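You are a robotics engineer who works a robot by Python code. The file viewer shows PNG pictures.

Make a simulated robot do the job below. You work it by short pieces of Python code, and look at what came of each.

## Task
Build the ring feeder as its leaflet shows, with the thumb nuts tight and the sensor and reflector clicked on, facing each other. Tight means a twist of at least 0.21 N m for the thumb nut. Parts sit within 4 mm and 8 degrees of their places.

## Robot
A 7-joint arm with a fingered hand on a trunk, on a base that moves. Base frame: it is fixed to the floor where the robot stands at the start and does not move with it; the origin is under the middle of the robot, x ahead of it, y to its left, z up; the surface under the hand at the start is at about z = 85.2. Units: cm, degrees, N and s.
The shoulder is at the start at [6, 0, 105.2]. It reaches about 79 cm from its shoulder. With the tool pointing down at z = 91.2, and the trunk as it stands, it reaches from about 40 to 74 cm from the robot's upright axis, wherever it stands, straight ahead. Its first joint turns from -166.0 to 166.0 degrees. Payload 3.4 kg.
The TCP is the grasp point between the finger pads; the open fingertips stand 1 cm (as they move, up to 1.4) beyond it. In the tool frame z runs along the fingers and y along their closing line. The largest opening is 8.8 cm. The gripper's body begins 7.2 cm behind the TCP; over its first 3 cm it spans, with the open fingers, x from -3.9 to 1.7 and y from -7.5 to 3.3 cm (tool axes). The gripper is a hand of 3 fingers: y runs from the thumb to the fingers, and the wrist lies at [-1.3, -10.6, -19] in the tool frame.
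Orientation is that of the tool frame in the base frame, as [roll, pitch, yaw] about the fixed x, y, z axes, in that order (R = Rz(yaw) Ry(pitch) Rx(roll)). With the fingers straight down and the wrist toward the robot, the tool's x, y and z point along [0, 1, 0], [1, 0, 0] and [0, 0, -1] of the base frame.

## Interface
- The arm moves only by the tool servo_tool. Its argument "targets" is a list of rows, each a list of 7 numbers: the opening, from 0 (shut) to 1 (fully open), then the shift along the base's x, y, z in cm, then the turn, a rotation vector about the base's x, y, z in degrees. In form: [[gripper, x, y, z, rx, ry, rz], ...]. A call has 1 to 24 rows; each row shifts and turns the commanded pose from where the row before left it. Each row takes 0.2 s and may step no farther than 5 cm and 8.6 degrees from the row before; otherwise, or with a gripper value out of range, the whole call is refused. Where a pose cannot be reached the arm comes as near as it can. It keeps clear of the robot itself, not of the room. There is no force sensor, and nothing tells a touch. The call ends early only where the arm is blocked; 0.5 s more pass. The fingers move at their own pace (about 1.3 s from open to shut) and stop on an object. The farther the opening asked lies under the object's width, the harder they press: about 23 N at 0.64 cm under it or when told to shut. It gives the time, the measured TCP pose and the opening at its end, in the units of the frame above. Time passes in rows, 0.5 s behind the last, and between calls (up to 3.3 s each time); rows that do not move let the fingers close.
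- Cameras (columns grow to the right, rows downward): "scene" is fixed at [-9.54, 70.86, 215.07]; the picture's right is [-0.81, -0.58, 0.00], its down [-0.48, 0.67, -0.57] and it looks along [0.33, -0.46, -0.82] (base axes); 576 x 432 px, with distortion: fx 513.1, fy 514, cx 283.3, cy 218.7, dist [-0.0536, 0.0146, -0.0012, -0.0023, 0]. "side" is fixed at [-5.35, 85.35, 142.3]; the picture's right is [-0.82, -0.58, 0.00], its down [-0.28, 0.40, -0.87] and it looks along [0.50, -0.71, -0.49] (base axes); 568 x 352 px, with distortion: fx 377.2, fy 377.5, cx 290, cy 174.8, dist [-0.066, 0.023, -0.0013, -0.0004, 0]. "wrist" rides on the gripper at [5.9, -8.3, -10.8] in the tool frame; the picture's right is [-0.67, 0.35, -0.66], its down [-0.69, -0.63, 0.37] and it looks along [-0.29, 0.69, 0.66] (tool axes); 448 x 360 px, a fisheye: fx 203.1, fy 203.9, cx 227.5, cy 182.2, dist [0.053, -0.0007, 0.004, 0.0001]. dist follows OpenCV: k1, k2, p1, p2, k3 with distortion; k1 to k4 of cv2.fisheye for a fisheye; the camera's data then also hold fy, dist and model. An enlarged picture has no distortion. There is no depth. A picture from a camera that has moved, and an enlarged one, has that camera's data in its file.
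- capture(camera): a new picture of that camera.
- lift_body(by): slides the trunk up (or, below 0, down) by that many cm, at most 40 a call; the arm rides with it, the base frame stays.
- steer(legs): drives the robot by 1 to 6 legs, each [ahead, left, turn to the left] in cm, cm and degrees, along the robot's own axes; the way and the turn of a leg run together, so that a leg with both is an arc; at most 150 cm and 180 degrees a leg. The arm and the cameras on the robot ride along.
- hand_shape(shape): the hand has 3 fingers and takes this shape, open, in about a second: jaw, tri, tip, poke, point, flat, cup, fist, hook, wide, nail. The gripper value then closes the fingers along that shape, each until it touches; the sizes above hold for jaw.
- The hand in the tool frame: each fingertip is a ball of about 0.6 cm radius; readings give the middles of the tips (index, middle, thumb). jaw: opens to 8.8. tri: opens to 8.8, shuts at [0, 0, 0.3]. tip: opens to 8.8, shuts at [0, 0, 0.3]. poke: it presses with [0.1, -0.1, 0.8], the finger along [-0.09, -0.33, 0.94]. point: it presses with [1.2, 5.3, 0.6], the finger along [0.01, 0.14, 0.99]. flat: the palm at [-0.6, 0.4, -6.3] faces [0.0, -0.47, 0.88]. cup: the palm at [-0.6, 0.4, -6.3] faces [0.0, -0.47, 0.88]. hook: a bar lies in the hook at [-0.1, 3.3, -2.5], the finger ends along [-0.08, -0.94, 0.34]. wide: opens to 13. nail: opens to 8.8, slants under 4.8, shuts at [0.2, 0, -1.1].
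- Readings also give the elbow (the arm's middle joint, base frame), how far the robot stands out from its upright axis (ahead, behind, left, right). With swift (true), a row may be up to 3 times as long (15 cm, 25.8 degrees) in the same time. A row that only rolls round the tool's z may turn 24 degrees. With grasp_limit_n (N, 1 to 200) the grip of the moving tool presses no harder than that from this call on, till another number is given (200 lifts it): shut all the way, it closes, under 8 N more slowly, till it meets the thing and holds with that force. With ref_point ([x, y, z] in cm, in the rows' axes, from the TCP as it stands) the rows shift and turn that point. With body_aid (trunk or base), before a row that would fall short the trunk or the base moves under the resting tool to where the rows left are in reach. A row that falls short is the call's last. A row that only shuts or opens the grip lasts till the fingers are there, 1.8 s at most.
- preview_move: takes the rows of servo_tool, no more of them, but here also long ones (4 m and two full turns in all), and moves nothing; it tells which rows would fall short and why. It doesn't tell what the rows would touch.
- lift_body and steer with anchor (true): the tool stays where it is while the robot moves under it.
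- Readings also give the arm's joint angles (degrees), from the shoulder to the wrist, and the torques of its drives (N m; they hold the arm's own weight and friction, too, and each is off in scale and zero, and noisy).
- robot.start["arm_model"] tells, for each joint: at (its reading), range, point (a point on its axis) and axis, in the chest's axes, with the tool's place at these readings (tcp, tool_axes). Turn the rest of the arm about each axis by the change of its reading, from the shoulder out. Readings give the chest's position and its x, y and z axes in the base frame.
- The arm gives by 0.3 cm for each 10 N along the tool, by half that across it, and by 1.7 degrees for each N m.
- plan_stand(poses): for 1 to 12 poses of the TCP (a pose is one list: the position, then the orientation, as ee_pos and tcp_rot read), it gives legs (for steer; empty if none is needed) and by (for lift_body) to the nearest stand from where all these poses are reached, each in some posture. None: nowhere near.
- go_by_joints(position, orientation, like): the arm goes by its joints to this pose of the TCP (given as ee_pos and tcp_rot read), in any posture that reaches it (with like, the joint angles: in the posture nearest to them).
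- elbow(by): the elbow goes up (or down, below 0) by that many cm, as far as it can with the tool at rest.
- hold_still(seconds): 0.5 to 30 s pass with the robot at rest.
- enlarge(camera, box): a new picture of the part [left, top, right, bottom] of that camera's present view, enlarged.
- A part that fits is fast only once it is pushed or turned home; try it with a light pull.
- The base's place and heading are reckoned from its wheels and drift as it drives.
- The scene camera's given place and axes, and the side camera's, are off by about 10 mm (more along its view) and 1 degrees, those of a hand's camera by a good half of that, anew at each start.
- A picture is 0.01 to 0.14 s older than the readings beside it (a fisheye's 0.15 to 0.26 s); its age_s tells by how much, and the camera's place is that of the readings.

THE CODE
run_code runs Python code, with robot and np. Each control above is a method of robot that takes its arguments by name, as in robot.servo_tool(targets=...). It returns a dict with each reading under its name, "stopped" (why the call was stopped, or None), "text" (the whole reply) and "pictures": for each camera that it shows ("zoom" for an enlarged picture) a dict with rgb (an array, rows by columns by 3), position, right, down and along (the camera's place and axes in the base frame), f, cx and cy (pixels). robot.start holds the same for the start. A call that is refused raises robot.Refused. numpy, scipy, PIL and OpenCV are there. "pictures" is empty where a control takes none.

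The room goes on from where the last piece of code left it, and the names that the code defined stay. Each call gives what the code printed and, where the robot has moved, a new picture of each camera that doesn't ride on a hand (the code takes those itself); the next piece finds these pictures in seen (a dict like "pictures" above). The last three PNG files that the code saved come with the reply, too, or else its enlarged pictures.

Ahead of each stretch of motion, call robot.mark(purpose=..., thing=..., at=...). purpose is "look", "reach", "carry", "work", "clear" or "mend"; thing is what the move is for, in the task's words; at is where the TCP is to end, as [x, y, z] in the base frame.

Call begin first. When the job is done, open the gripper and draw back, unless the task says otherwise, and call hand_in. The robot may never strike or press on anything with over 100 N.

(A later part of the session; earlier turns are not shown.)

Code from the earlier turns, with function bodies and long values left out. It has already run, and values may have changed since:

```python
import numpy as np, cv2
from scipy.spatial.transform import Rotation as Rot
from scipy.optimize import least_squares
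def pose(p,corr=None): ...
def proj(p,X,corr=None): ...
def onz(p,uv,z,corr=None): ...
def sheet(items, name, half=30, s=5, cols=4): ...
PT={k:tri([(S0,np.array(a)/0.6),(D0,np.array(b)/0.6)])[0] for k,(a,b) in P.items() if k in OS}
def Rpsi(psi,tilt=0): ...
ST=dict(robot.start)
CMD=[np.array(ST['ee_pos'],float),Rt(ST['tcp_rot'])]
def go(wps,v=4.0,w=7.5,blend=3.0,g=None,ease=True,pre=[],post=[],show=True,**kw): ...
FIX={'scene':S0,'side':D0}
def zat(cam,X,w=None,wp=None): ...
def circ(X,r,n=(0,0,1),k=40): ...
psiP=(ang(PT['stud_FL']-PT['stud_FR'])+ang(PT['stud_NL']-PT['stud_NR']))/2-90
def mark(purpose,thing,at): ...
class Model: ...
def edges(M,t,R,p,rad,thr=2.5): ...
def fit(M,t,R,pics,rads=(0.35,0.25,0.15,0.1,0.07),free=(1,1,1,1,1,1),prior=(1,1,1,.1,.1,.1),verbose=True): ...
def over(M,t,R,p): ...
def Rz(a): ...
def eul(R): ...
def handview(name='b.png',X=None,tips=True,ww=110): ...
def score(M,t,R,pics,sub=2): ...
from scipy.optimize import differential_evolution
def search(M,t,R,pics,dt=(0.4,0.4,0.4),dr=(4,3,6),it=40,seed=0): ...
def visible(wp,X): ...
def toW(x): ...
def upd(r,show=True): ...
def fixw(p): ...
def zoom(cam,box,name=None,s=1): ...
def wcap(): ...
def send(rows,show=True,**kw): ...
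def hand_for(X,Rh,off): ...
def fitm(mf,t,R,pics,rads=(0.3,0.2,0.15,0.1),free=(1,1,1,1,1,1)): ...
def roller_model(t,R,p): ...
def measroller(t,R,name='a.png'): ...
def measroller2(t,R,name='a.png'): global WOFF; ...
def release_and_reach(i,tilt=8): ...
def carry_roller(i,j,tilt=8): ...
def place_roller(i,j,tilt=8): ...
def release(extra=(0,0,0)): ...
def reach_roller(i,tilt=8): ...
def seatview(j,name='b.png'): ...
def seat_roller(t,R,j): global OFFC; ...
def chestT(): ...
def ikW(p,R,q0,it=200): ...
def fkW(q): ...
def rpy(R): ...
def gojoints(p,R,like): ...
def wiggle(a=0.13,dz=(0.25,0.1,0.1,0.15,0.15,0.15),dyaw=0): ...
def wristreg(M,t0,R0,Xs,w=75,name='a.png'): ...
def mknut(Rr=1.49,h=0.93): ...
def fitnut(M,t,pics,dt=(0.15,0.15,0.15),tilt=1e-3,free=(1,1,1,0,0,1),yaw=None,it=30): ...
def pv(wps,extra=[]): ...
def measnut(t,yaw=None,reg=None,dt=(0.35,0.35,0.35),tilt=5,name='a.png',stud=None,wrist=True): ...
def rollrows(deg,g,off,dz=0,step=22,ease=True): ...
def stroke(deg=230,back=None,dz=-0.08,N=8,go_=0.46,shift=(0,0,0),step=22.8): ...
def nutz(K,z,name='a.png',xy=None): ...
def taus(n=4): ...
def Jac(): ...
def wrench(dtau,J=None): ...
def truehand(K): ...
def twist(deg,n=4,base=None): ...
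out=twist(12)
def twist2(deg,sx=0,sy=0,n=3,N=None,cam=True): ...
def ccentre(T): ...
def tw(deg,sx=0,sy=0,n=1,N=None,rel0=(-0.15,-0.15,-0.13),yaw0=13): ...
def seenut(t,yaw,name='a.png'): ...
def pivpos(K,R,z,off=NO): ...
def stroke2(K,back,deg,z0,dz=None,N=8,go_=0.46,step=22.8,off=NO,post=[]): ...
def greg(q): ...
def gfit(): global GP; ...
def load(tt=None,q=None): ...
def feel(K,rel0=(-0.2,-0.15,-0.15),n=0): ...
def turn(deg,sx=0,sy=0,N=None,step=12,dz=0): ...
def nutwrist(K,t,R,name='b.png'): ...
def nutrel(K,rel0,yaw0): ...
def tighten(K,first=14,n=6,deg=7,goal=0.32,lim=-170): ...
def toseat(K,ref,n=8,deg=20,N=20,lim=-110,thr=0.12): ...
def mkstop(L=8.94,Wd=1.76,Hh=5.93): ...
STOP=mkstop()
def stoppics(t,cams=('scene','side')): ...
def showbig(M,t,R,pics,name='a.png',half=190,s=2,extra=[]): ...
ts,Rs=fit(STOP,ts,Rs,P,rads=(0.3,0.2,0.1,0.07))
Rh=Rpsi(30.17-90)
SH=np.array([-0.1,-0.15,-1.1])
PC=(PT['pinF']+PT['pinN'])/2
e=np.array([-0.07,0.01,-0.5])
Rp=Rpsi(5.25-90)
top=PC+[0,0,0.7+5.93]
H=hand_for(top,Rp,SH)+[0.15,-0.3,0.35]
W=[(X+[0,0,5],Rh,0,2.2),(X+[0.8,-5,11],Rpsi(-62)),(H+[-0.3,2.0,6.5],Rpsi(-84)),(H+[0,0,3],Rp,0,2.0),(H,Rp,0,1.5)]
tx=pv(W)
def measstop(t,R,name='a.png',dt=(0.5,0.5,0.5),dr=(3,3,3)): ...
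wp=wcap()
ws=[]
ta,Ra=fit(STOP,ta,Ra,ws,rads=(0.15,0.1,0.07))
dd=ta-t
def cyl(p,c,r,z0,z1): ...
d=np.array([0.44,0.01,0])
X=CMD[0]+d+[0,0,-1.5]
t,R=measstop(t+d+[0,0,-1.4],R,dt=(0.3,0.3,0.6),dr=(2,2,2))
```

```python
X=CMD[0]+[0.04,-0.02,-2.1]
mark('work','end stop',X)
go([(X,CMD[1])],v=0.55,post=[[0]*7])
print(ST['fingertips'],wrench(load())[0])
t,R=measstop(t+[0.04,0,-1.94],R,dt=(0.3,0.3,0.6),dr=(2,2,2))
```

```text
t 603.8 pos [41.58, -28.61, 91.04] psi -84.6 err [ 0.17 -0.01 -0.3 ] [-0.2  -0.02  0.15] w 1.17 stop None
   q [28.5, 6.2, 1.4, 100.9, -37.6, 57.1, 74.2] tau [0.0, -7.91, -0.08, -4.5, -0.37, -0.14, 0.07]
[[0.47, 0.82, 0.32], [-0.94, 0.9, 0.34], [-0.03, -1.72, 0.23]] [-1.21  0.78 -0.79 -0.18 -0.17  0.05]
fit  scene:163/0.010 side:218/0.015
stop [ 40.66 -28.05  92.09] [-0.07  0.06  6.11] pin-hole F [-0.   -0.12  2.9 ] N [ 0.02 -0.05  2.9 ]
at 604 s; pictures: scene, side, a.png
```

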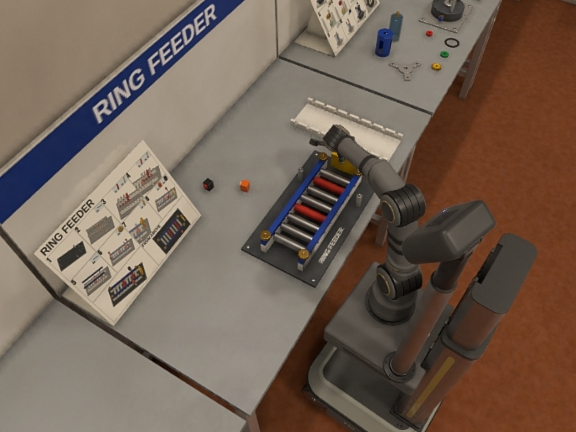

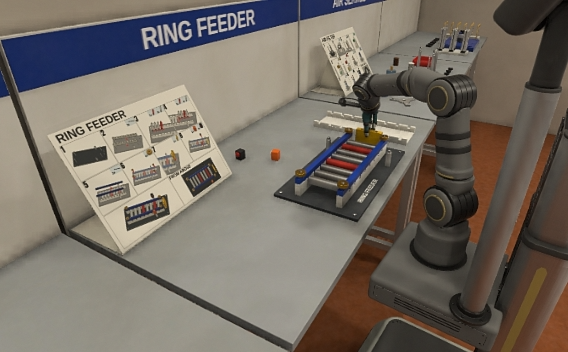

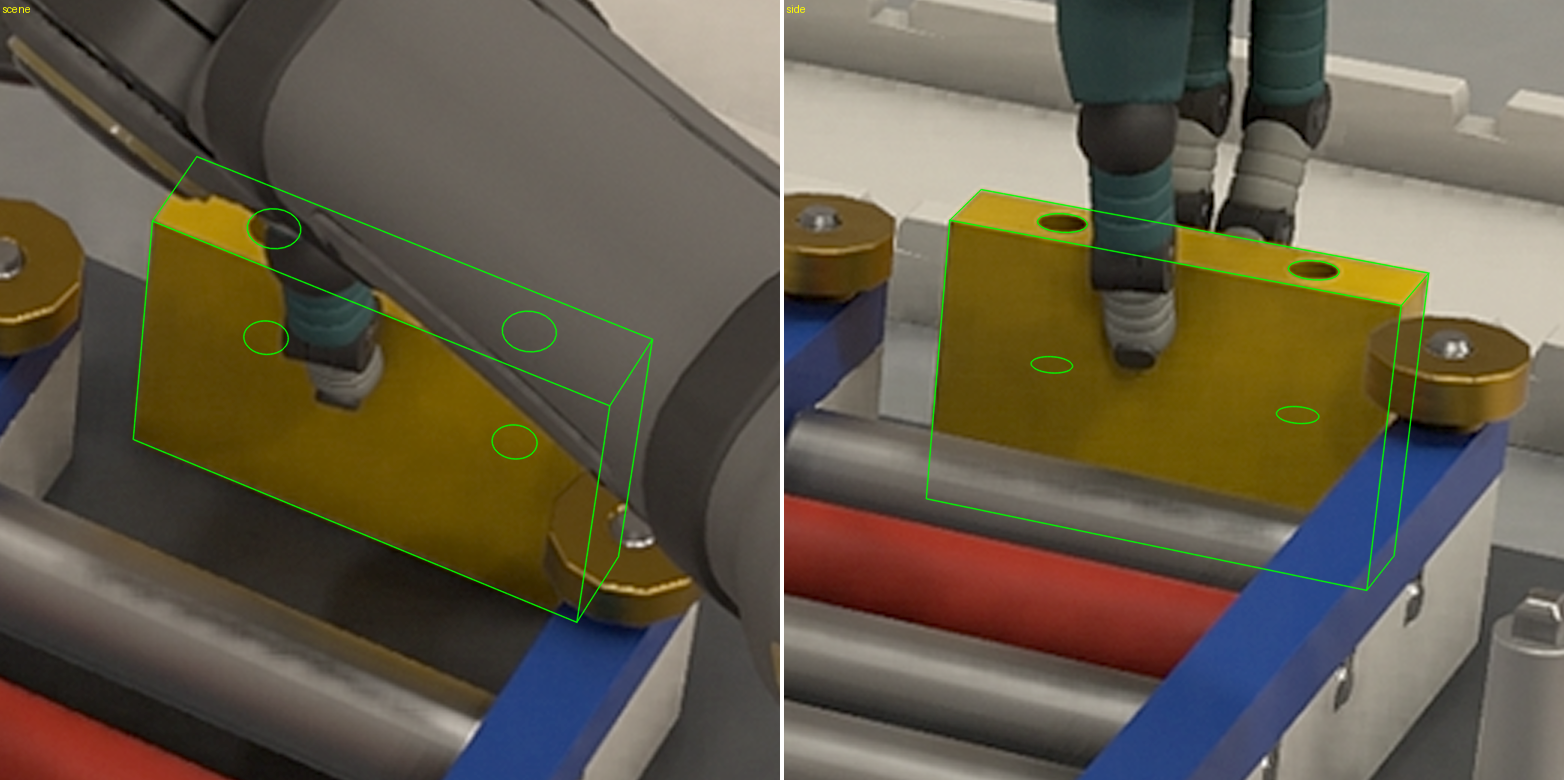

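```python
X=CMD[0]+[0,0,-0.3]; mark('work','end stop',X)
go([(X,CMD[1])],v=0.2,post=[[0]*7]); print(wrench(load())[0])
t,R=measstop(t,R,dt=(0.1,0.1,0.2),dr=(1,1,1),name=None); tstop,Rstop=t,R
def mkeye(a=2.4,b=2.4,h=3.2,zl=-1.0,rl=0.85,dl=0.3):
    M=Model(); M.box((-a/2,-b/2,-h),(a/2,b/2,0),step=0.12)
    if rl: M.circle((a/2+dl,0,zl),rl,n=(1,0,0),k=32)
    return M.done()
def eyepics(t,cams=('scene','side')):
    P=[]
    for c in cams:
        p=zat(c,t-[0,0,1.5]); p['X']=t-[0,0,1.5]; P.append(p)
    return P
out={}
for nm,t0,y0 in (('sensor',np.array([70.9,3.3,88.3]),98),('refl',np.array([61,-3.5,88.3]),22)):
    P=eyepics(t0); E0=mkeye(rl=0)
    t,R=search(E0,t0,Rz(y0),P,dt=(0.9,0.9,0.4),dr=(1e-3,1e-3,20),it=50)
    t,R=fit(E0,t,R,P,rads=(0.25,0.15,0.1),free=(1,1,1,0,0,1)); print(nm,t,eul(R)); out[nm]=(t,R,P)
sheet([(nm,p,proj(p,out[nm][0]-[0,0,1.5]),over(mkeye(),out[nm][0],out[nm][1],p)) for nm in out for p in out[nm][2]],'a.png',half=55,s=4,cols=2)
```

```text
t 604.5 pos [41.53, -28.61, 90.91] psi -84.5 err [ 0.12 -0.01 -0.13] [-0.28 -0.23  0.25] w 1.16 stop None
   q [28.4, 6.2, 1.4, 101.0, -37.7, 57.0, 74.4] tau [0.0, -4.84, 0.01, -2.21, 0.08, 0.28, 0.0]
[-0.97  0.89 -6.96 -0.2   0.01 -0.06]
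fit  scene:161/0.009 side:208/0.013
stop [ 40.65 -28.05  92.06] [-0.31 -0.    6.22] pin-hole F [-0.   -0.11  2.92] N [ 0.01 -0.03  2.93]
Traceback (most recent call last):
  File "code166", line 3, in <module>
    t,R=measstop(t,R,dt=(0.1,0.1,0.2),dr=(1,1,1),name=None); tstop,Rstop=t,R
        ~~~~~~~~^^^^^^^^^^^^^^^^^^^^^^^^^^^^^^^^^^^^^^^^^^^
  File "code162", line 14, in measstop
    showbig(STOP,t,R,P,name,half=130,s=3,extra=[circ(PT[k],0.4) for k in ('pinF','pinN')]); return t,R
    ~~~~~~~^^^^^^^^^^^^^^^^^^^^^^^^^^^^^^^^^^^^^^^^^^^^^^^^^^^^^^^^^^^^^^^^^^^^^^^^^^^^^^^
  File "code160", line 12, in showbig
    sheet([(p['cam'],p,proj(p,p['X']),over(M,t,R,p)+[proj(p,e) for e in extra]) for p in pics],name,half=half,s=s,cols=len(pics))
    ~~~~~^^^^^^^^^^^^^^^^^^^^^^^^^^^^^^^^^^^^^^^^^^^^^^^^^^^^^^^^^^^^^^^^^^^^^^^^^^^^^^^^^^^^^^^^^^^^^^^^^^^^^^^^^^^^^^^^^^^^^^^^
  File "code8", line 36, in sheet
    im.save(name)
    ~~~~~~~^^^^^^
ValueError: unknown file extension:
at 605 s; pictures: scene, side, 1490_zoom.png, 1491_zoom.png
```

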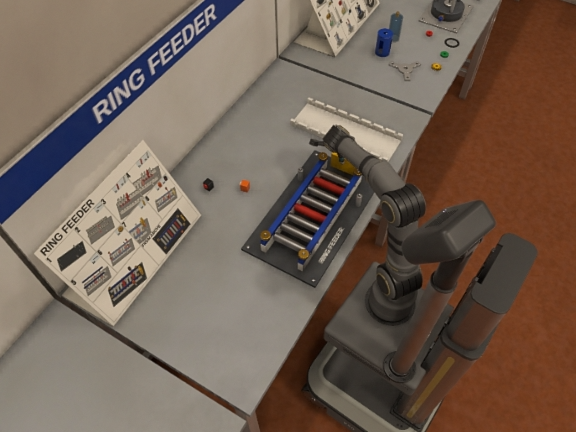

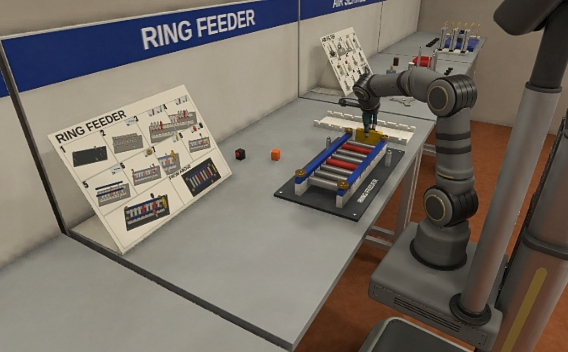

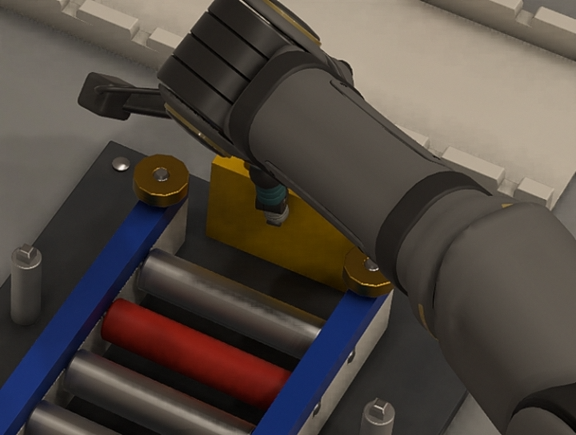

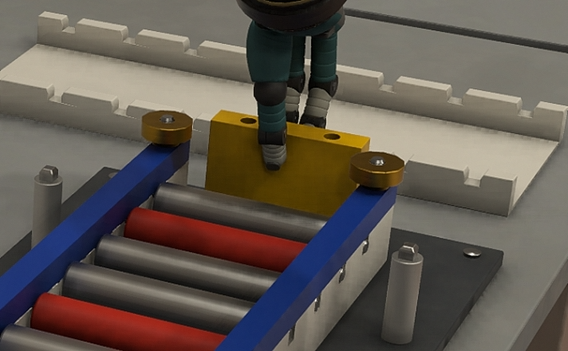

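```python
tstop,Rstop=np.array([40.65,-28.05,92.06]),Rz(6.1)
def mkeye(a=2.4,b=2.4,h=3.2,zl=-1.0,rl=0.85,dl=0.3):
    M=Model(); M.box((-a/2,-b/2,-h),(a/2,b/2,0),step=0.12)
    if rl: M.circle((a/2+dl,0,zl),rl,n=(1,0,0),k=32)
    return M.done()
def eyepics(t,cams=('scene','side')):
    P=[]
    for c in cams:
        p=zat(c,t-[0,0,1.5]); p['X']=t-[0,0,1.5]; P.append(p)
    return P
out={}
for nm,t0,y0 in (('sensor',np.array([70.9,3.3,88.3]),98),('refl',np.array([61,-3.5,88.3]),22)):
    P=eyepics(t0); E0=mkeye(rl=0)
    t,R=search(E0,t0,Rz(y0),P,dt=(0.9,0.9,0.4),dr=(1e-3,1e-3,20),it=50)
    t,R=fit(E0,t,R,P,rads=(0.25,0.15,0.1),free=(1,1,1,0,0,1)); print(nm,t,eul(R)); out[nm]=(t,R,P)
sheet([(nm,p,proj(p,out[nm][0]-[0,0,1.5]),over(mkeye(),out[nm][0],out[nm][1],p)) for nm in out for p in out[nm][2]],'a.png',half=55,s=4,cols=2)
it=[]
for k in ('postF','postN'):
    for c in ('scene','side'):
        p=zat(c,PT[k]); it.append((k,p,proj(p,PT[k]),[]))
sheet(it,'b.png',half=25,s=9,cols=2)
```

```text
fit  scene:110/0.019 side:103/0.014
sensor [72.02  2.91 88.41] [-0.    0.   77.39]
fit  scene:111/0.011 side:164/0.018
refl [62.3  -3.44 88.27] [ 0.   -0.   21.09]
at 605 s; pictures: a.png, b.png
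```

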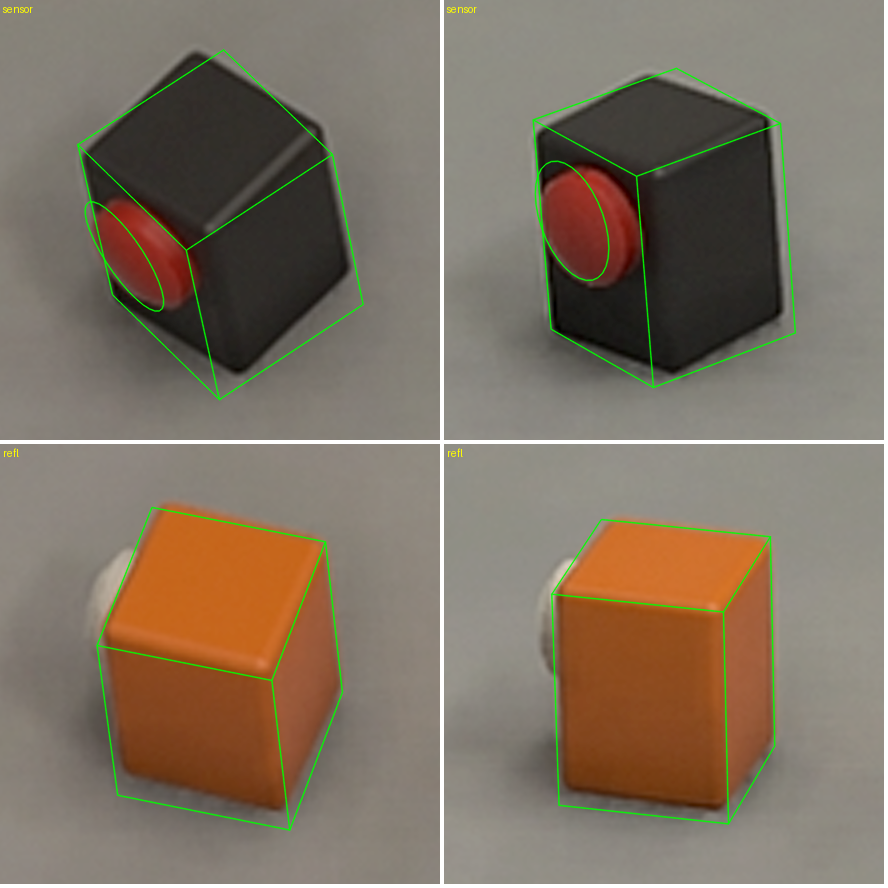

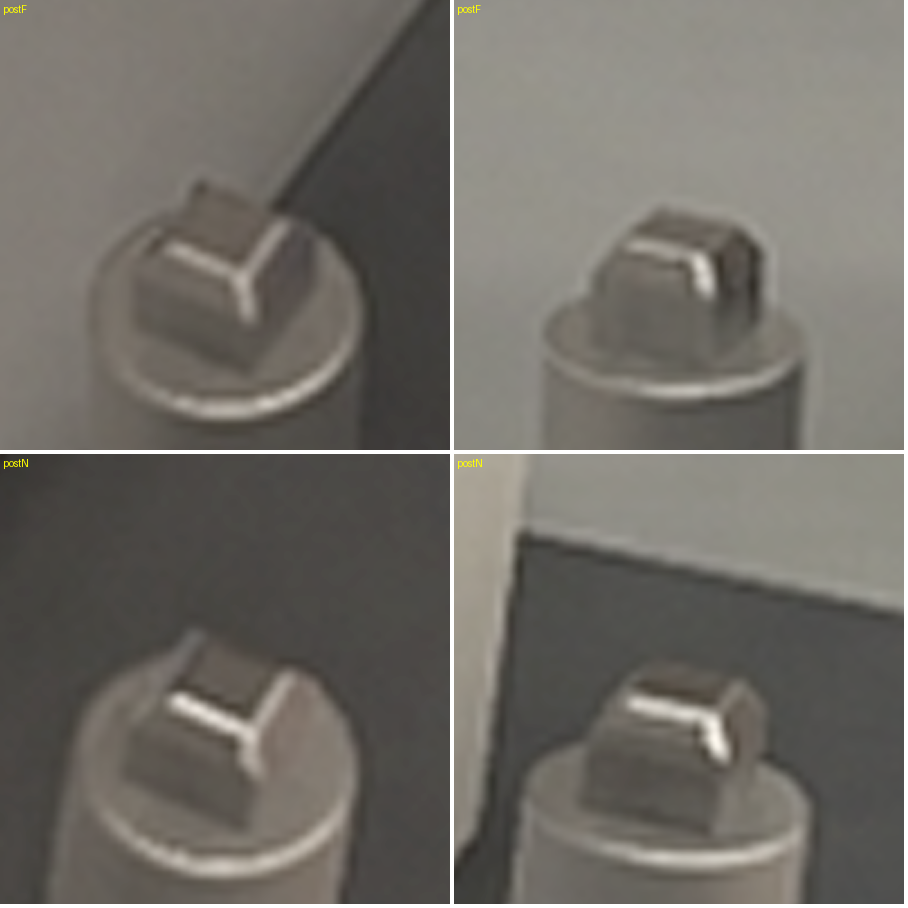

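```python
def scaled(M,s):
    N=Model(); N.X=M.X*s; N.T=M.T; N.N=M.N; N.W=M.W; N.lines=[(p*s,n) for p,n in M.lines]; return N
U=mkeye(2,2,3,rl=0)
for nm,y0 in (('sensor',88),('refl',21)):
    t0,_,P=out[nm]
    f=lambda x:-score(scaled(U,np.array([x[4]/2,x[5]/2,x[6]/3])),t0+x[:3],Rz(y0+x[3]),P,sub=1)
    sol=differential_evolution(f,[(-.4,.4),(-.4,.4),(-.4,.4),(-15,15),(1.9,2.5),(1.9,2.5),(2.7,3.4)],maxiter=80,popsize=14,seed=1,polish=False,tol=0); x=sol.x
    M_=scaled(U,np.array([x[4]/2,x[5]/2,x[6]/3])); t,R=fit(M_,t0+x[:3],Rz(y0+x[3]),P,rads=(0.1,0.07),free=(1,1,1,0,0,1)); print(nm,t,eul(R),x[4:]); out[nm]=(t,R,P); out[nm+'M']=M_
sheet([(nm,p,proj(p,out[nm][0]-[0,0,1.5]),over(out[nm+'M'],out[nm][0],out[nm][1],p)) for nm in ('sensor','refl') for p in out[nm][2]],'a.png',half=55,s=4,cols=2)
```

```text
fit  scene:101/0.015 side:82/0.016
sensor [72.26  2.8  88.16] [ 0.    0.   83.99] [2.45 2.22 2.88]
fit  scene:143/0.024 side:142/0.015
refl [62.41 -3.62 88.11] [ 0.    0.   19.08] [2.41 2.24 3.  ]
at 605 s; pictures: a.png
```

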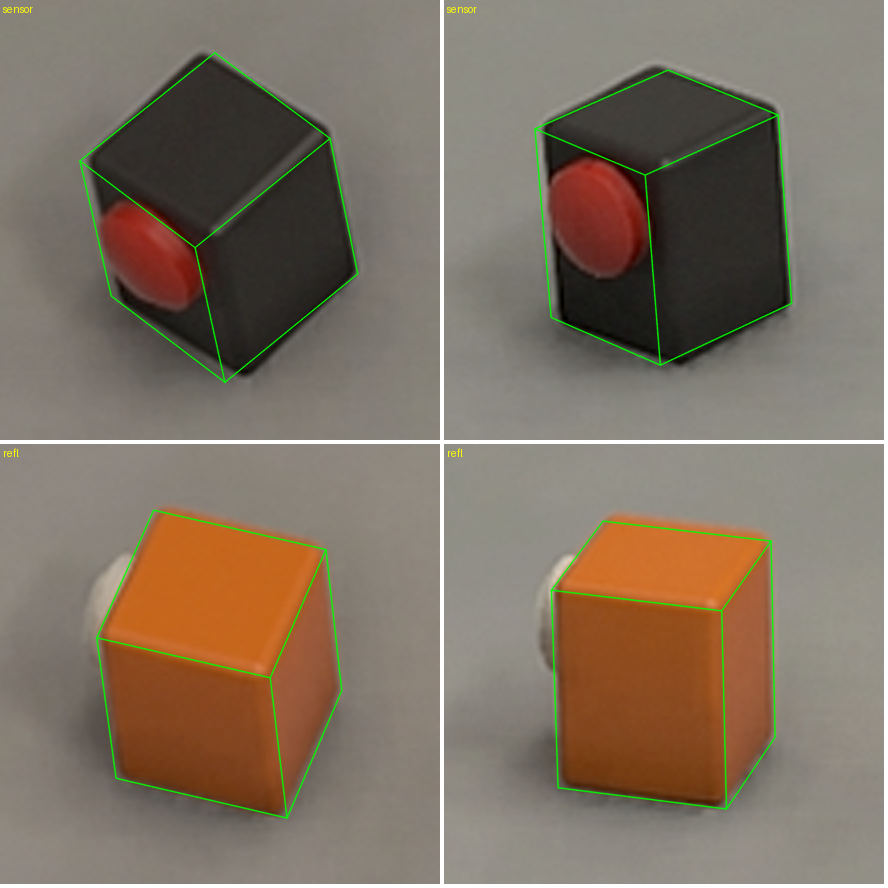

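```python
def fitdims(t,R,dims,P,rads=(0.2,0.15,0.1,0.07)):
    x=np.array([*t,eul(R)[2],*dims],float)
    for rad in rads:
        M_=scaled(U,x[4:]/[2,2,3]); E=[(p,)+edges(M_,x[:3],Rz(x[3]),p,rad) for p in P]
        def res(y):
            X=U.X*(y[4:]/[2,2,3])
            return np.concatenate([np.sum((proj(p,X[i]@Rz(y[3]).T+y[:3])-q)*n,1)/sc for p,i,q,n,sc in E])
        sol=least_squares(res,x,loss='cauchy',f_scale=0.03); x=sol.x
    print(x,np.median(np.abs(sol.fun))); return x
for nm,t0,y0 in (('sensor',[72.25,2.7,88.12],88),('refl',[62.35,-3.6,88.12],21)):
    P=out[nm][2]; x=fitdims(np.array(t0),Rz(y0),(2.2,2.2,3.0),P); out[nm]=(x[:3],Rz(x[3]),P); out[nm+'M']=scaled(U,x[4:]/[2,2,3])
sheet([(nm,p,proj(p,out[nm][0]-[0,0,1.5]),over(out[nm+'M'],out[nm][0],out[nm][1],p)) for nm in ('sensor','refl') for p in out[nm][2]],'a.png',half=55,s=4,cols=2)
```

```text
[72.25  2.75 88.24 88.66  2.26  2.27  3.06] 0.009038072603715669
[62.4  -3.62 88.16 19.65  2.33  2.31  3.03] 0.013155052456450829
at 605 s; pictures: a.png
```

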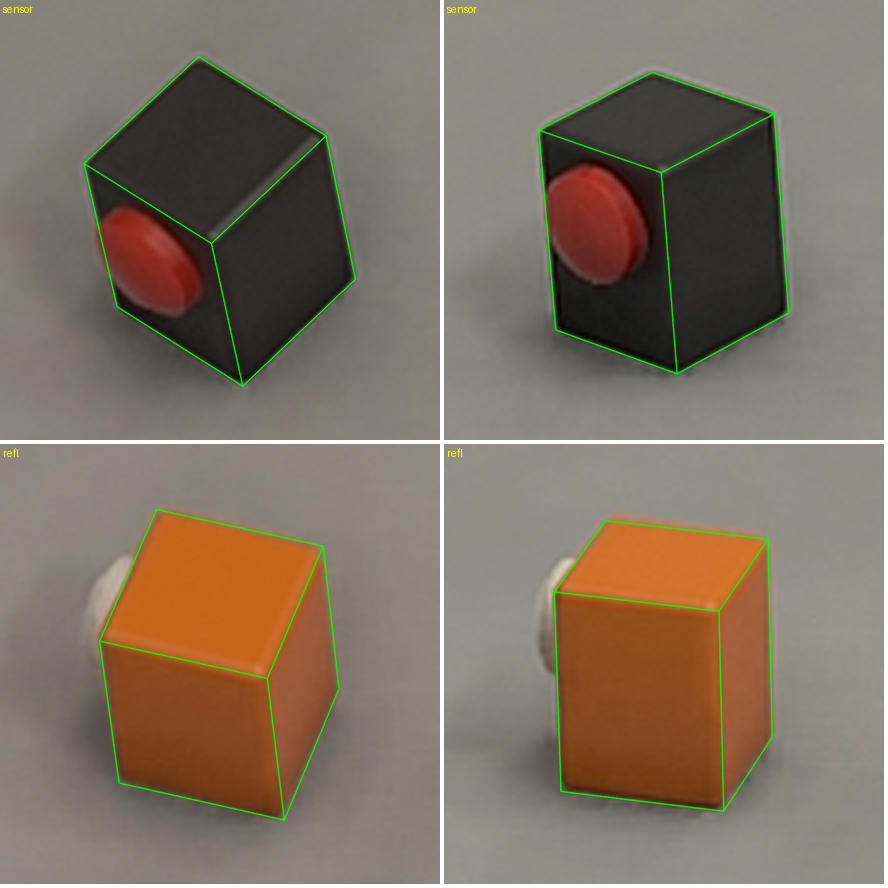

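```python
EYE=mkeye(2.3,2.3,3.05,rl=0)
tr,Rr=np.array([62.4,-3.62,88.17]),Rz(19.7); tse,Rse=np.array([72.25,2.75,88.2]),Rz(88.7)
EH=np.array([-0.17,-0.12,-1.4])
print('wall',[onz(FIX['scene'],np.array(uv,float),85.1) for uv in ((188,155),(230,105))] if False else '')
R1=Rpsi(-70.3); X1=hand_for(tr,R1,EH); R2=Rpsi(psiP-90); X2=hand_for([*PT['postN'][:2],94.0],R2,EH)
R3=Rpsi(-1.3); X3=hand_for(tse,R3,EH); R4=Rpsi(psiP+90); X4=hand_for([*PT['postF'][:2],94.0],R4,EH)
print(X1,X2,X3,X4)
print(pv([(CMD[0]+[0,0,6],CMD[1]),(X1+[0,0,9],R1),(X1,R1),(X1+[0,0,11],R1),(X2+[0,0,5],R2),(X2,R2),(X2+[0,0,5],R2),(X3+[0,0,10],R3),(X3,R3),(X3+[0,0,11],R3),(X4+[0,0,5],Rpsi(70)),(X4+[0,0,2],R4),(X4,R4)]))
p=zat('scene',np.array([80,0,85.1]),200); 
sheet([('',p,proj(p,np.array([80,0,85.1])),[proj(p,np.linspace([x_,-15,85.1],[x_,15,85.1],10)) for x_ in (76,80,84,88)])],'a.png',half=200,s=2,cols=1)
```

```text
wall 
[62.6  -3.68 86.77] [ 29.61 -18.36  92.6 ] [72.37  2.92 86.8 ] [ 49.7  -16.32  92.6 ]
would fall short: row 4, 8, 9, 10, 11 (row 4: the arm is stretched; short by 1.9 cm and 0.0 degrees; another posture of the arm reaches the last pose; with body_aid the robot looks for a place from which the rows are in reach)
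would fall short: row 4, 8, 9, 10, 11 (row 4: the arm is stretched; short by 1.9 cm and 0.0 degrees; another posture of the arm reaches the last pose; with body_aid the robot looks for a place from which the rows are in reach)
fingertips at the last pose, as now bent (base frame): [[49.2, -15.4, 91.8], [50.5, -15.2, 91.8], [49.9, -17.9, 91.9]]
at 605 s; pictures: scene, side, a.png
```

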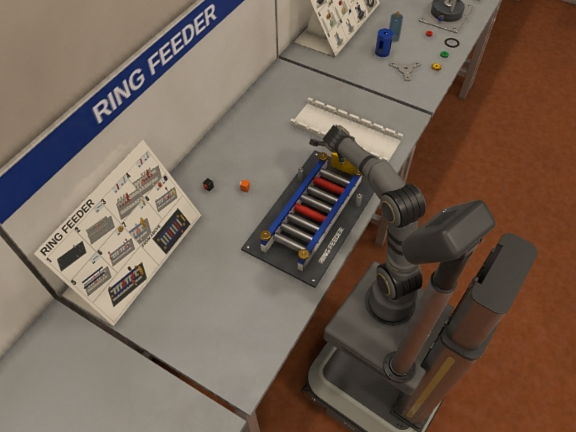

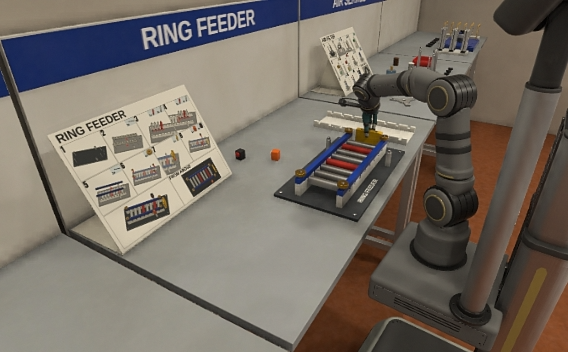

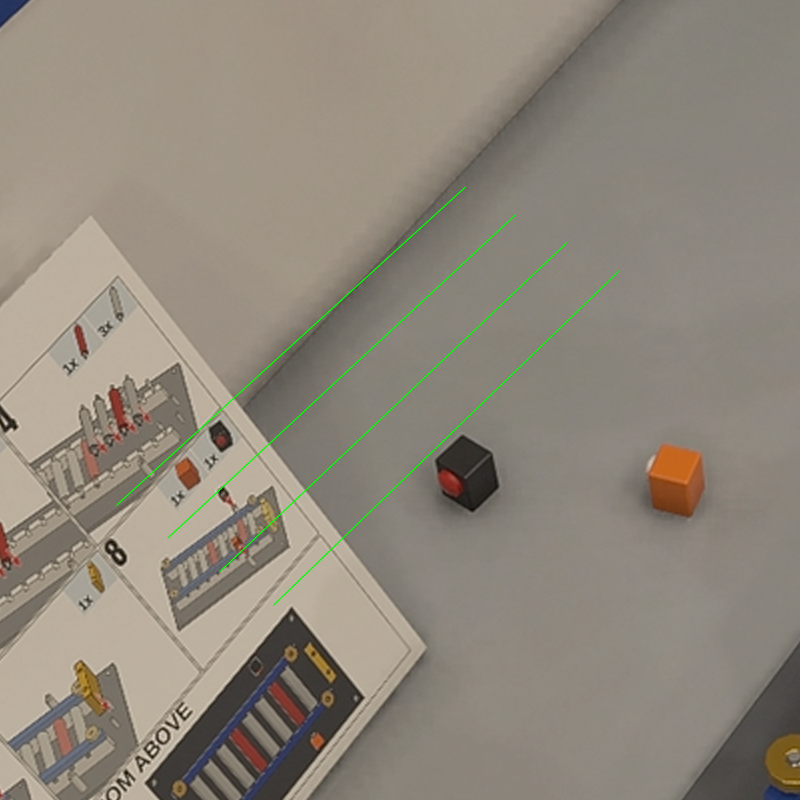

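```python
X=X1+[0.3,0,0.45]
up=CMD[0]+[0,0,5.2]
W=[(up,CMD[1],0.46,2.2),(X+[-6,-5.5,8.5],Rpsi(-73),0.52),(X+[0,0,3.6],R1,0.52,2.2)]
tx=pv(W+[(X,R1),(X+[-0.5,0,3],R1),(X+[-5.5,-2.5,9],Rpsi(-73)),(X2+[3,1,4.5],R2),(X2,R2)]); assert tx.startswith('every')
mark('clear','end stop',up)
send([[0.46,0,0,0.1,0,0,0],[0.46,0,0,0.2,0,0,0],[0.46,0,0,0.3,0,0,0]],show=False)
mark('reach','reflector',X+[0,0,3.6])
go(W,v=4.2,post=[[0.52,0,0,0,0,0,0]])
def seeeye(t,R,name='a.png',free=(1,1,1,0,0,1)):
    wp=wcap(); p=zat('wrist',t-[0,0,1.5],85,wp); ws=[p]
    ta,Ra=search(EYE,t+[0.3,0,0],R,ws,dt=(0.6,0.6,0.4),dr=(1e-3,1e-3,3),it=30)
    ta,Ra=fit(EYE,ta,Ra,ws,rads=(0.2,0.15,0.1,0.07),free=free)
    true=np.array(ST['ee_pos'])+t-ta; print('apparent',ta,eul(Ra),'true hand',true,'CMD',CMD[0],'true-CMD',true-CMD[0])
    sheet([('w',p,proj(p,ta-[0,0,1.5]),over(EYE,ta,Ra,p))],name,half=220,s=2,cols=1)
    return true-CMD[0],eul(Ra)[2]-eul(R)[2]
e,dy=seeeye(tr,Rr)
t,R=measstop(tstop,Rstop,dt=(0.1,0.1,0.2),dr=(1,1,1),name='b.png')
```

```text
every row is in reach
t 608.9 pos [63.08, -3.76, 90.25] psi -70.2 err [ 0.18 -0.08 -0.57] [0.05 0.44 0.1 ] w 4.55 stop None
   q [-1.7, 47.4, 14.4, 42.4, -47.0, 86.1, 82.5] tau [-0.25, -13.39, 0.31, -4.57, -0.5, -0.2, 0.09]
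fit  wrist:142/0.011
apparent [63.22 -3.35 87.91] [ 0.   -0.   15.75] true hand [62.26 -4.03 90.51] CMD [62.9  -3.68 90.82] true-CMD [-0.64 -0.36 -0.31]
fit  scene:262/0.007 side:65/0.022
stop [ 40.58 -27.92  92.25] [-0.21 -0.02  6.35] pin-hole F [ 0.07 -0.25  2.74] N [ 0.08 -0.16  2.74]
at 609 s; pictures: scene, side, a.png, b.png
```

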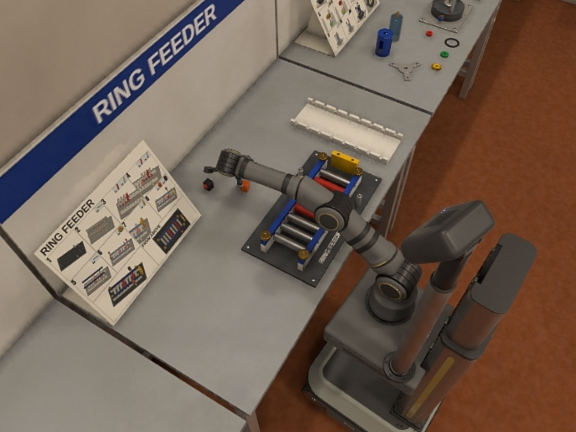

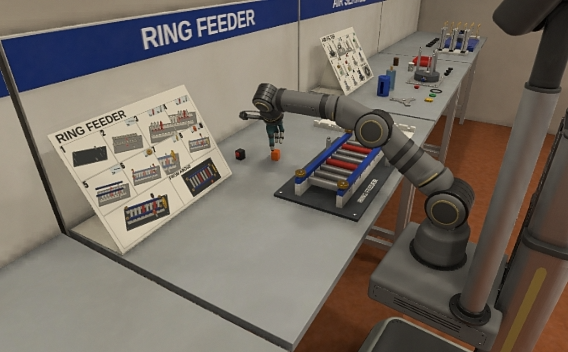

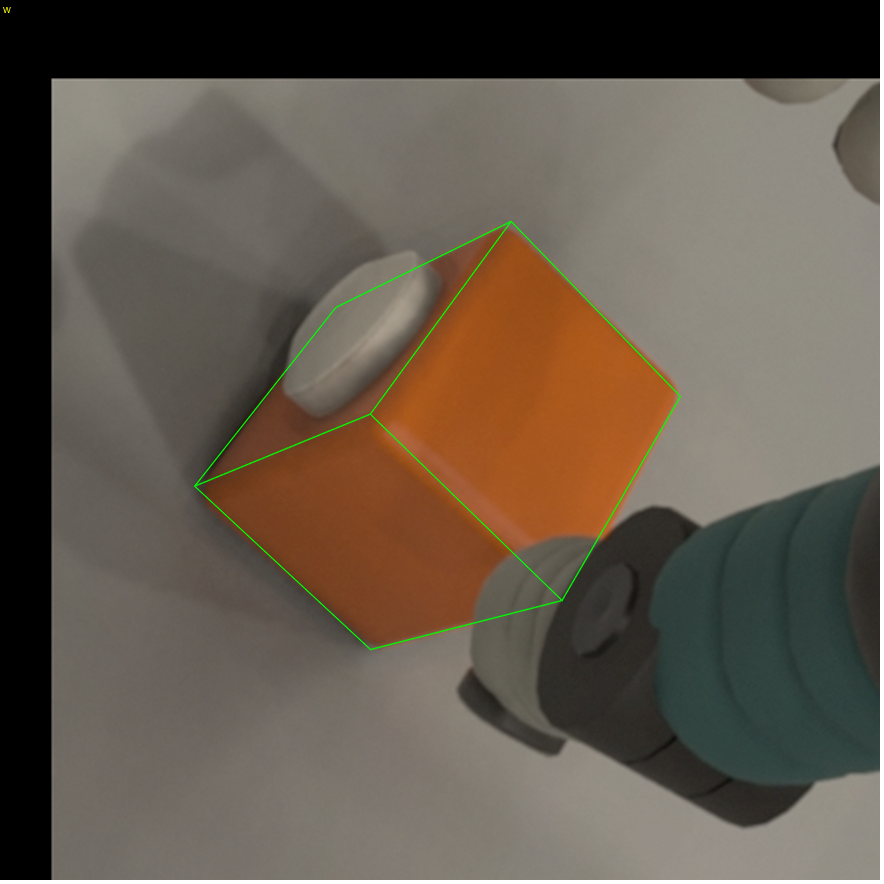

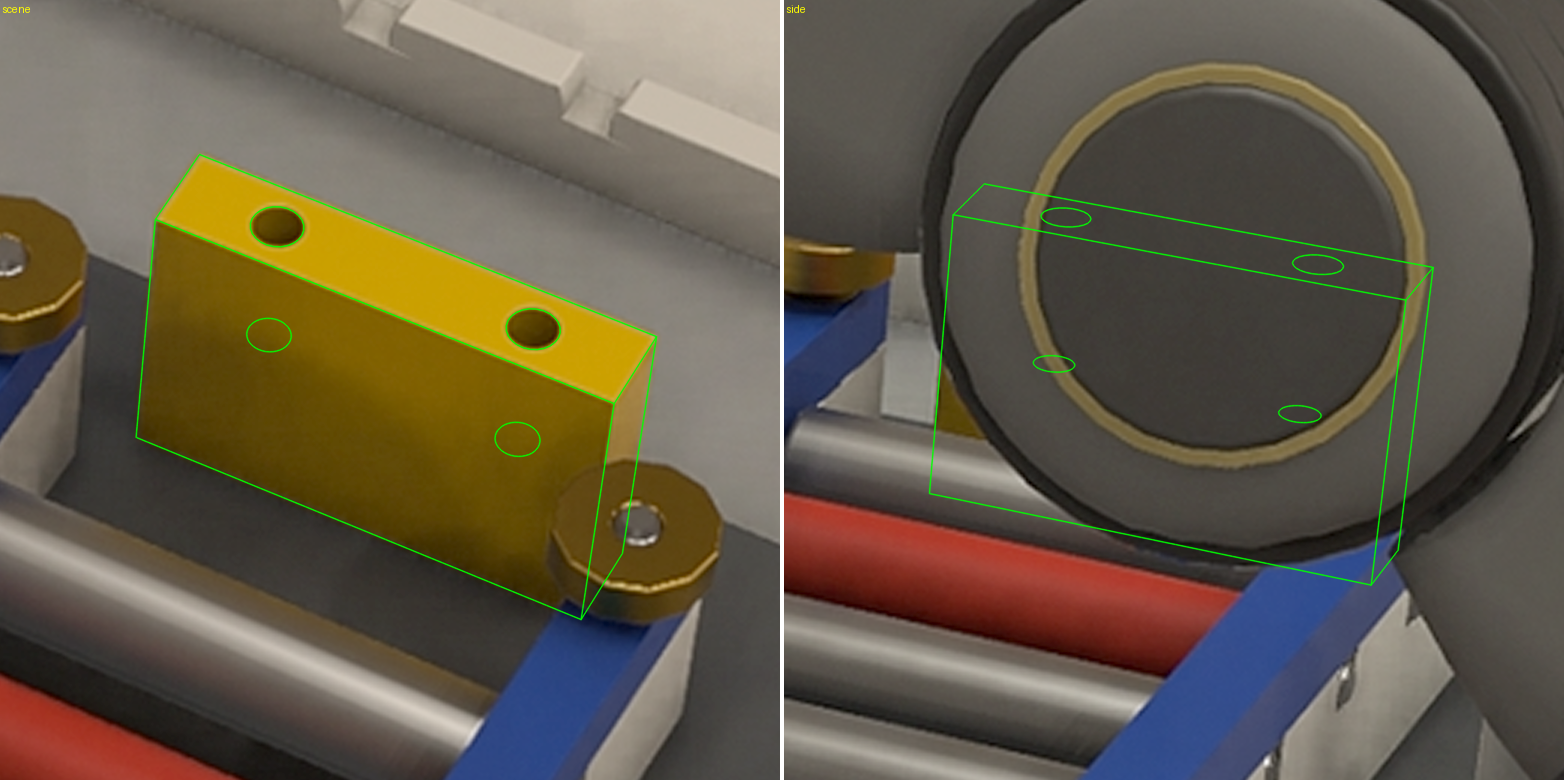

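```python
ED=np.array([2.4,2.4,3.15,0.15])
def silmodel(t,R,p,dims=None,step=0.1):
    a,b,h,r=ED if dims is None else dims
    c=R.T@(pose(p)[0]-t); lo=np.array([-a/2+r,-b/2+r,-h+r]); hi=np.array([a/2-r,b/2-r,-r]); M=Model(); S=[]
    for ax in range(3):
        o=[i for i in range(3) if i!=ax]
        for s0 in (0,1):
            for s1 in (0,1):
                A=np.zeros(3);B=np.zeros(3);A[ax]=lo[ax];B[ax]=hi[ax]
                A[o[0]]=B[o[0]]=(lo,hi)[s0][o[0]];A[o[1]]=B[o[1]]=(lo,hi)[s1][o[1]]
                n1=np.eye(3)[o[0]]*(2*s0-1); n2=np.eye(3)[o[1]]*(2*s1-1); v=c-(A+B)/2; v/=np.linalg.norm(v)
                if (n1@v)*(n2@v)<0:
                    n=np.cross(np.eye(3)[ax],v); n/=np.linalg.norm(n); n*=np.sign(n@(n1+n2))
                    M.seg(A+r*n,B+r*n,v,v,step=(B-A).max()/18.01)
    return M.done()
def fitsil(t,R,pics,rads=(0.2,0.15,0.1,0.07),free=(1,1,1,1,1,1),prior=(1,1,1,.05,.05,.1),verbose=True):
    t=np.array(t,float); R=R.copy(); fr=np.array(free,bool)
    for rad in rads:
        E=[]
        for p in pics:
            M=silmodel(t,R,p); e=edges(M,t,R,p,rad)
            if len(e[0]): E.append((M,p)+e)
        def res(y):
            x=np.zeros(6); x[fr]=y; R2=Rot.from_rotvec(x[3:]).as_matrix()@R
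            return np.concatenate([np.sum((proj(p,M.X[i]@R2.T+t+x[:3])-q)*n,1)/sc for M,p,i,q,n,sc in E]+[0.02*y/np.array(prior)[fr]])
        sol=least_squares(res,np.zeros(fr.sum()),loss='cauchy',f_scale=max(0.015,rad/6))
        x=np.zeros(6); x[fr]=sol.x; t=t+x[:3]; R=Rot.from_rotvec(x[3:]).as_matrix()@R
    r=sol.fun; o=0; s=''; tot=0
    for M,p,i,q,n,sc in E: s+=f" {p['cam']}:{len(i)}/{np.median(np.abs(r[o:o+len(i)])):.3f}"; tot+=np.sum(np.exp(-(r[o:o+len(i)]/0.02)**2)); o+=len(i)
    if verbose: print('fit',s)
    fitsil.q=tot
    return t,R
def oversil(t,R,p): return [proj(p,l[0]@R.T+t) for l in silmodel(t,R,p).lines]
wp=wcap(); pw=zat('wrist',np.array([63.2,-3.4,86.5]),85,wp)
for dims in ([2.3,2.3,3.1,0.1],[2.4,2.4,3.1,0.12],[2.4,2.4,3.2,0.15],[2.4,2.4,3.1,0.2],[2.4,2.4,3.2,0.2],[2.4,2.4,3.0,0.12],[2.3,2.3,3.0,0.05]):
    ED[:]=dims; o=[]
    ta,Ra=fitsil(tr,Rr,out['refl'][2],free=(1,1,1,0,0,1),verbose=False); o.append(fitsil.q)
    tb,Rb_=fitsil(tse,Rse,out['sensor'][2],free=(1,1,1,0,0,1),verbose=False); o.append(fitsil.q)
    tc,Rc=fitsil([63.1,-3.4,88.0],Rz(19),[pw],free=(1,1,1,0,0,1),verbose=False); o.append(fitsil.q)
    print(dims,np.round(o),ta,round(eul(Ra)[2],1),tb,round(eul(Rb_)[2],1),tc,round(eul(Rc)[2],1))
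```

```text
[2.3, 2.3, 3.1, 0.1] [125. 138.  76.] [62.37 -3.59 88.26] 16.4 [72.23  2.76 88.29] 89.4 [63.24 -3.18 88.19] 18.1
Traceback (most recent call last):
  File "code172", line 21, in fitsil
    M=silmodel(t,R,p); e=edges(M,t,R,p,rad)
  File "code172", line 4, in silmodel
    c=R.T@(pose(p)[0]-t); lo=np.array([-a/2+r,-b/2+r,-h+r]); hi=np.array([a/2-r,b/2-r,-r]); M=Model(); S=[]
           ~~~~^^^
  File "code7", line 8, in pose
    t,R=pose_raw(p)
        ~~~~~~~~^^^
  File "code7", line 4, in pose_raw
    def pose_raw(p): return np.array(p['position'],float), Rc(p)
                                                           ~~^^^
TypeError: 'numpy.ndarray' object is not callable
at 609 s; pictures: 1513_zoom.png
```

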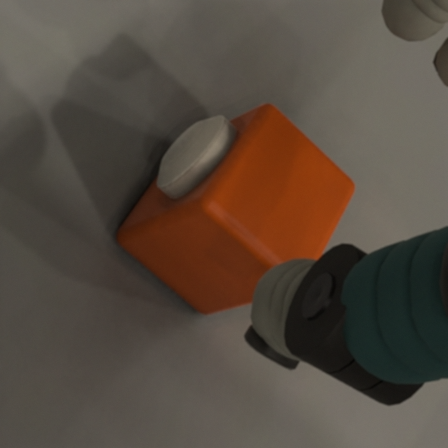

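```python
import linecache,re
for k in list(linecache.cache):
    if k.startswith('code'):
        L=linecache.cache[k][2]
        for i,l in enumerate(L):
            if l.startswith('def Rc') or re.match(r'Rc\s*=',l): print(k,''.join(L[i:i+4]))
names=set()
for k in list(linecache.cache):
    if k.startswith('code'):
        for l in linecache.cache[k][2]:
            m=re.match(r'def (\w+)',l)
            if m: names.add(m.group(1))
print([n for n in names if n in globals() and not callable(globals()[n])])
```

```text
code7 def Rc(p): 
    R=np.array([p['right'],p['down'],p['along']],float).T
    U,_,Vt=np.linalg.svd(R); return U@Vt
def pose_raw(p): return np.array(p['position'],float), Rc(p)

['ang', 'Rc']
at 609 s; pictures: none, as the robot has not moved
```

```python
def Rc(p):
    R=np.array([p['right'],p['down'],p['along']],float).T
    U_,_,Vt=np.linalg.svd(R); return U_@Vt
for dims in ([2.3,2.3,3.1,0.1],[2.4,2.4,3.1,0.12],[2.4,2.4,3.2,0.15],[2.4,2.4,3.1,0.2],[2.4,2.4,3.2,0.2],[2.4,2.4,3.0,0.12],[2.3,2.3,3.0,0.05]):
    ED[:]=dims; o=[]
    t_a,R_a=fitsil(tr,Rr,out['refl'][2],free=(1,1,1,0,0,1),verbose=False); o.append(fitsil.q)
    t_b,R_b=fitsil(tse,Rse,out['sensor'][2],free=(1,1,1,0,0,1),verbose=False); o.append(fitsil.q)
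    t_c,R_c=fitsil([63.1,-3.4,88.0],Rz(19),[pw],free=(1,1,1,0,0,1),verbose=False); o.append(fitsil.q)
    print(dims,np.round(o),t_a,round(eul(R_a)[2],1),t_b,round(eul(R_b)[2],1),t_c,round(eul(R_c)[2],1))
ED[:]=[2.4,2.4,3.1,0.15]
t_a,R_a=fitsil(tr,Rr,out['refl'][2],free=(1,1,1,0,0,1)); t_c,R_c=fitsil([63.1,-3.4,88.0],Rz(19),[pw],free=(1,1,1,0,0,1))
sheet([('w',pw,proj(pw,t_c-[0,0,1.5]),oversil(t_c,R_c,pw))],'a.png',half=160,s=3,cols=1)
sheet([('w',p,proj(p,t_a-[0,0,1.5]),oversil(t_a,R_a,p)) for p in out['refl'][2]],'b.png',half=50,s=6,cols=2)
```

```text
[2.3, 2.3, 3.1, 0.1] [125. 138.  76.] [62.37 -3.59 88.26] 16.4 [72.23  2.76 88.29] 89.4 [63.24 -3.18 88.19] 18.1
[2.4, 2.4, 3.1, 0.12] [121. 108.  63.] [62.4  -3.62 88.21] 20.0 [72.23  2.73 88.27] 89.2 [63.18 -3.4  87.87] 18.3
[2.4, 2.4, 3.2, 0.15] [125.  84.  74.] [62.4  -3.62 88.25] 20.2 [72.32  2.72 88.27] 86.3 [63.16 -3.48 87.8 ] 18.1
[2.4, 2.4, 3.1, 0.2] [136. 128.  64.] [62.37 -3.58 88.28] 18.9 [72.23  2.77 88.3 ] 89.0 [63.22 -3.25 88.1 ] 18.2
[2.4, 2.4, 3.2, 0.2] [172. 128.  74.] [62.4  -3.62 88.26] 18.6 [72.26  2.75 88.31] 88.5 [63.19 -3.37 87.96] 18.3
[2.4, 2.4, 3.0, 0.12] [106. 104.  60.] [62.35 -3.56 88.25] 20.2 [72.2   2.78 88.29] 88.9 [63.22 -3.27 88.03] 18.6
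[2.3, 2.3, 3.0, 0.05] [119. 119.  64.] [62.32 -3.53 88.28] 17.9 [72.22  2.78 88.28] 88.9 [63.25 -3.16 88.19] 18.1
fit  scene:108/0.014 side:108/0.015
fit  wrist:81/0.005
at 609 s; pictures: a.png, b.png
```

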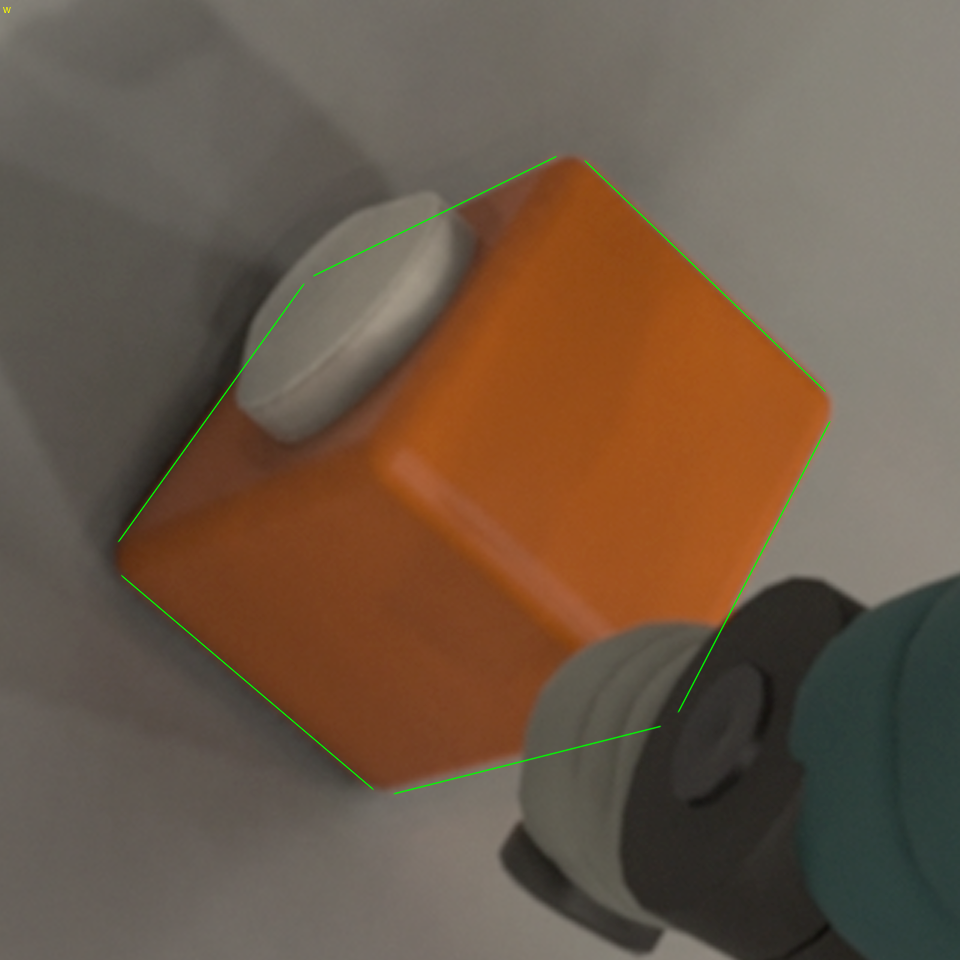

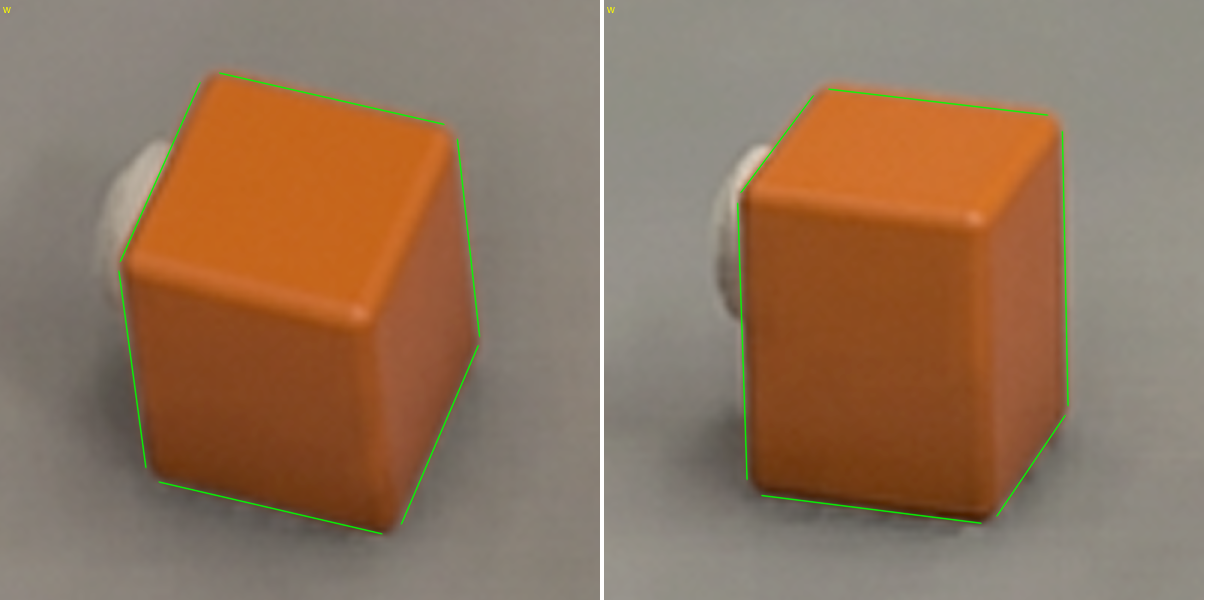

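```python
ED[:]=[2.4,2.4,3.2,0.2]; tr,Rr=np.array([62.4,-3.62,88.28]),Rz(18.5); tse,Rse=np.array([72.26,2.75,88.3]),Rz(88.7)
EH=np.array([-0.17,-0.15,-1.5]); R1=Rpsi(-71.5); X=hand_for(tr,R1,EH)-[-0.6,-0.38,-0.3]
mark('reach','reflector',X)
go([(X+[0,0,2.3],R1),(X,R1)],v=1.3,blend=0.6,post=[[0.52,0,0,0,0,0,0],[0,0,0,0,0,0,0]],grasp_limit_n=11)
print(ST['fingertips']); assert 1.5<ST['width']<2.6
top=PT['postN']+[0,0,0.7+3.2]; H=hand_for(top,R2,EH)+[0.15,-0.15,0.35]
W=[(X+[-0.4,0,3.2],R1,0,2.0),(X+[-6,-2.6,9.3],Rpsi(-74)),(H+[3,1.3,2.6],R2),(H,R2,0,1.5)]
tx=pv(W); assert tx.startswith('every')
mark('carry','reflector',H)
go(W,v=4.2,blend=2.5,post=[[0]*7]*2)
print(ST['fingertips'])
handview('b.png',X=top-[0,0,2.6],tips=False,ww=110)
```

```text
t 612.0 pos [63.46, -3.27, 86.68] psi -71.3 err [ 0.25  0.06 -0.4 ] [0.13 0.25 0.2 ] w 1.75 stop None
   q [-2.2, 48.7, 13.4, 46.8, -47.0, 82.4, 87.4] tau [0.12, -13.82, 0.57, -5.01, -0.47, -0.08, 0.04]
[[0.52, 1.39, 0.4], [-1.04, 1.58, 0.33], [0.06, -1.72, 0.33]]
every row is in reach
t 615.7 pos [29.96, -18.65, 94.01] psi -84.8 err [ 0.2  -0.11 -0.37] [-0.09 -0.11  0.07] w 1.86 stop None
   q [19.4, -27.2, 1.1, 127.2, -36.1, 67.8, 77.0] tau [0.43, -1.63, 0.39, -5.51, -0.47, -0.12, 0.07]
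[[0.49, 1.37, 0.29], [-1.04, 1.58, 0.33], [0.06, -1.72, 0.33]]
at 616 s; pictures: scene, side, b.png
```

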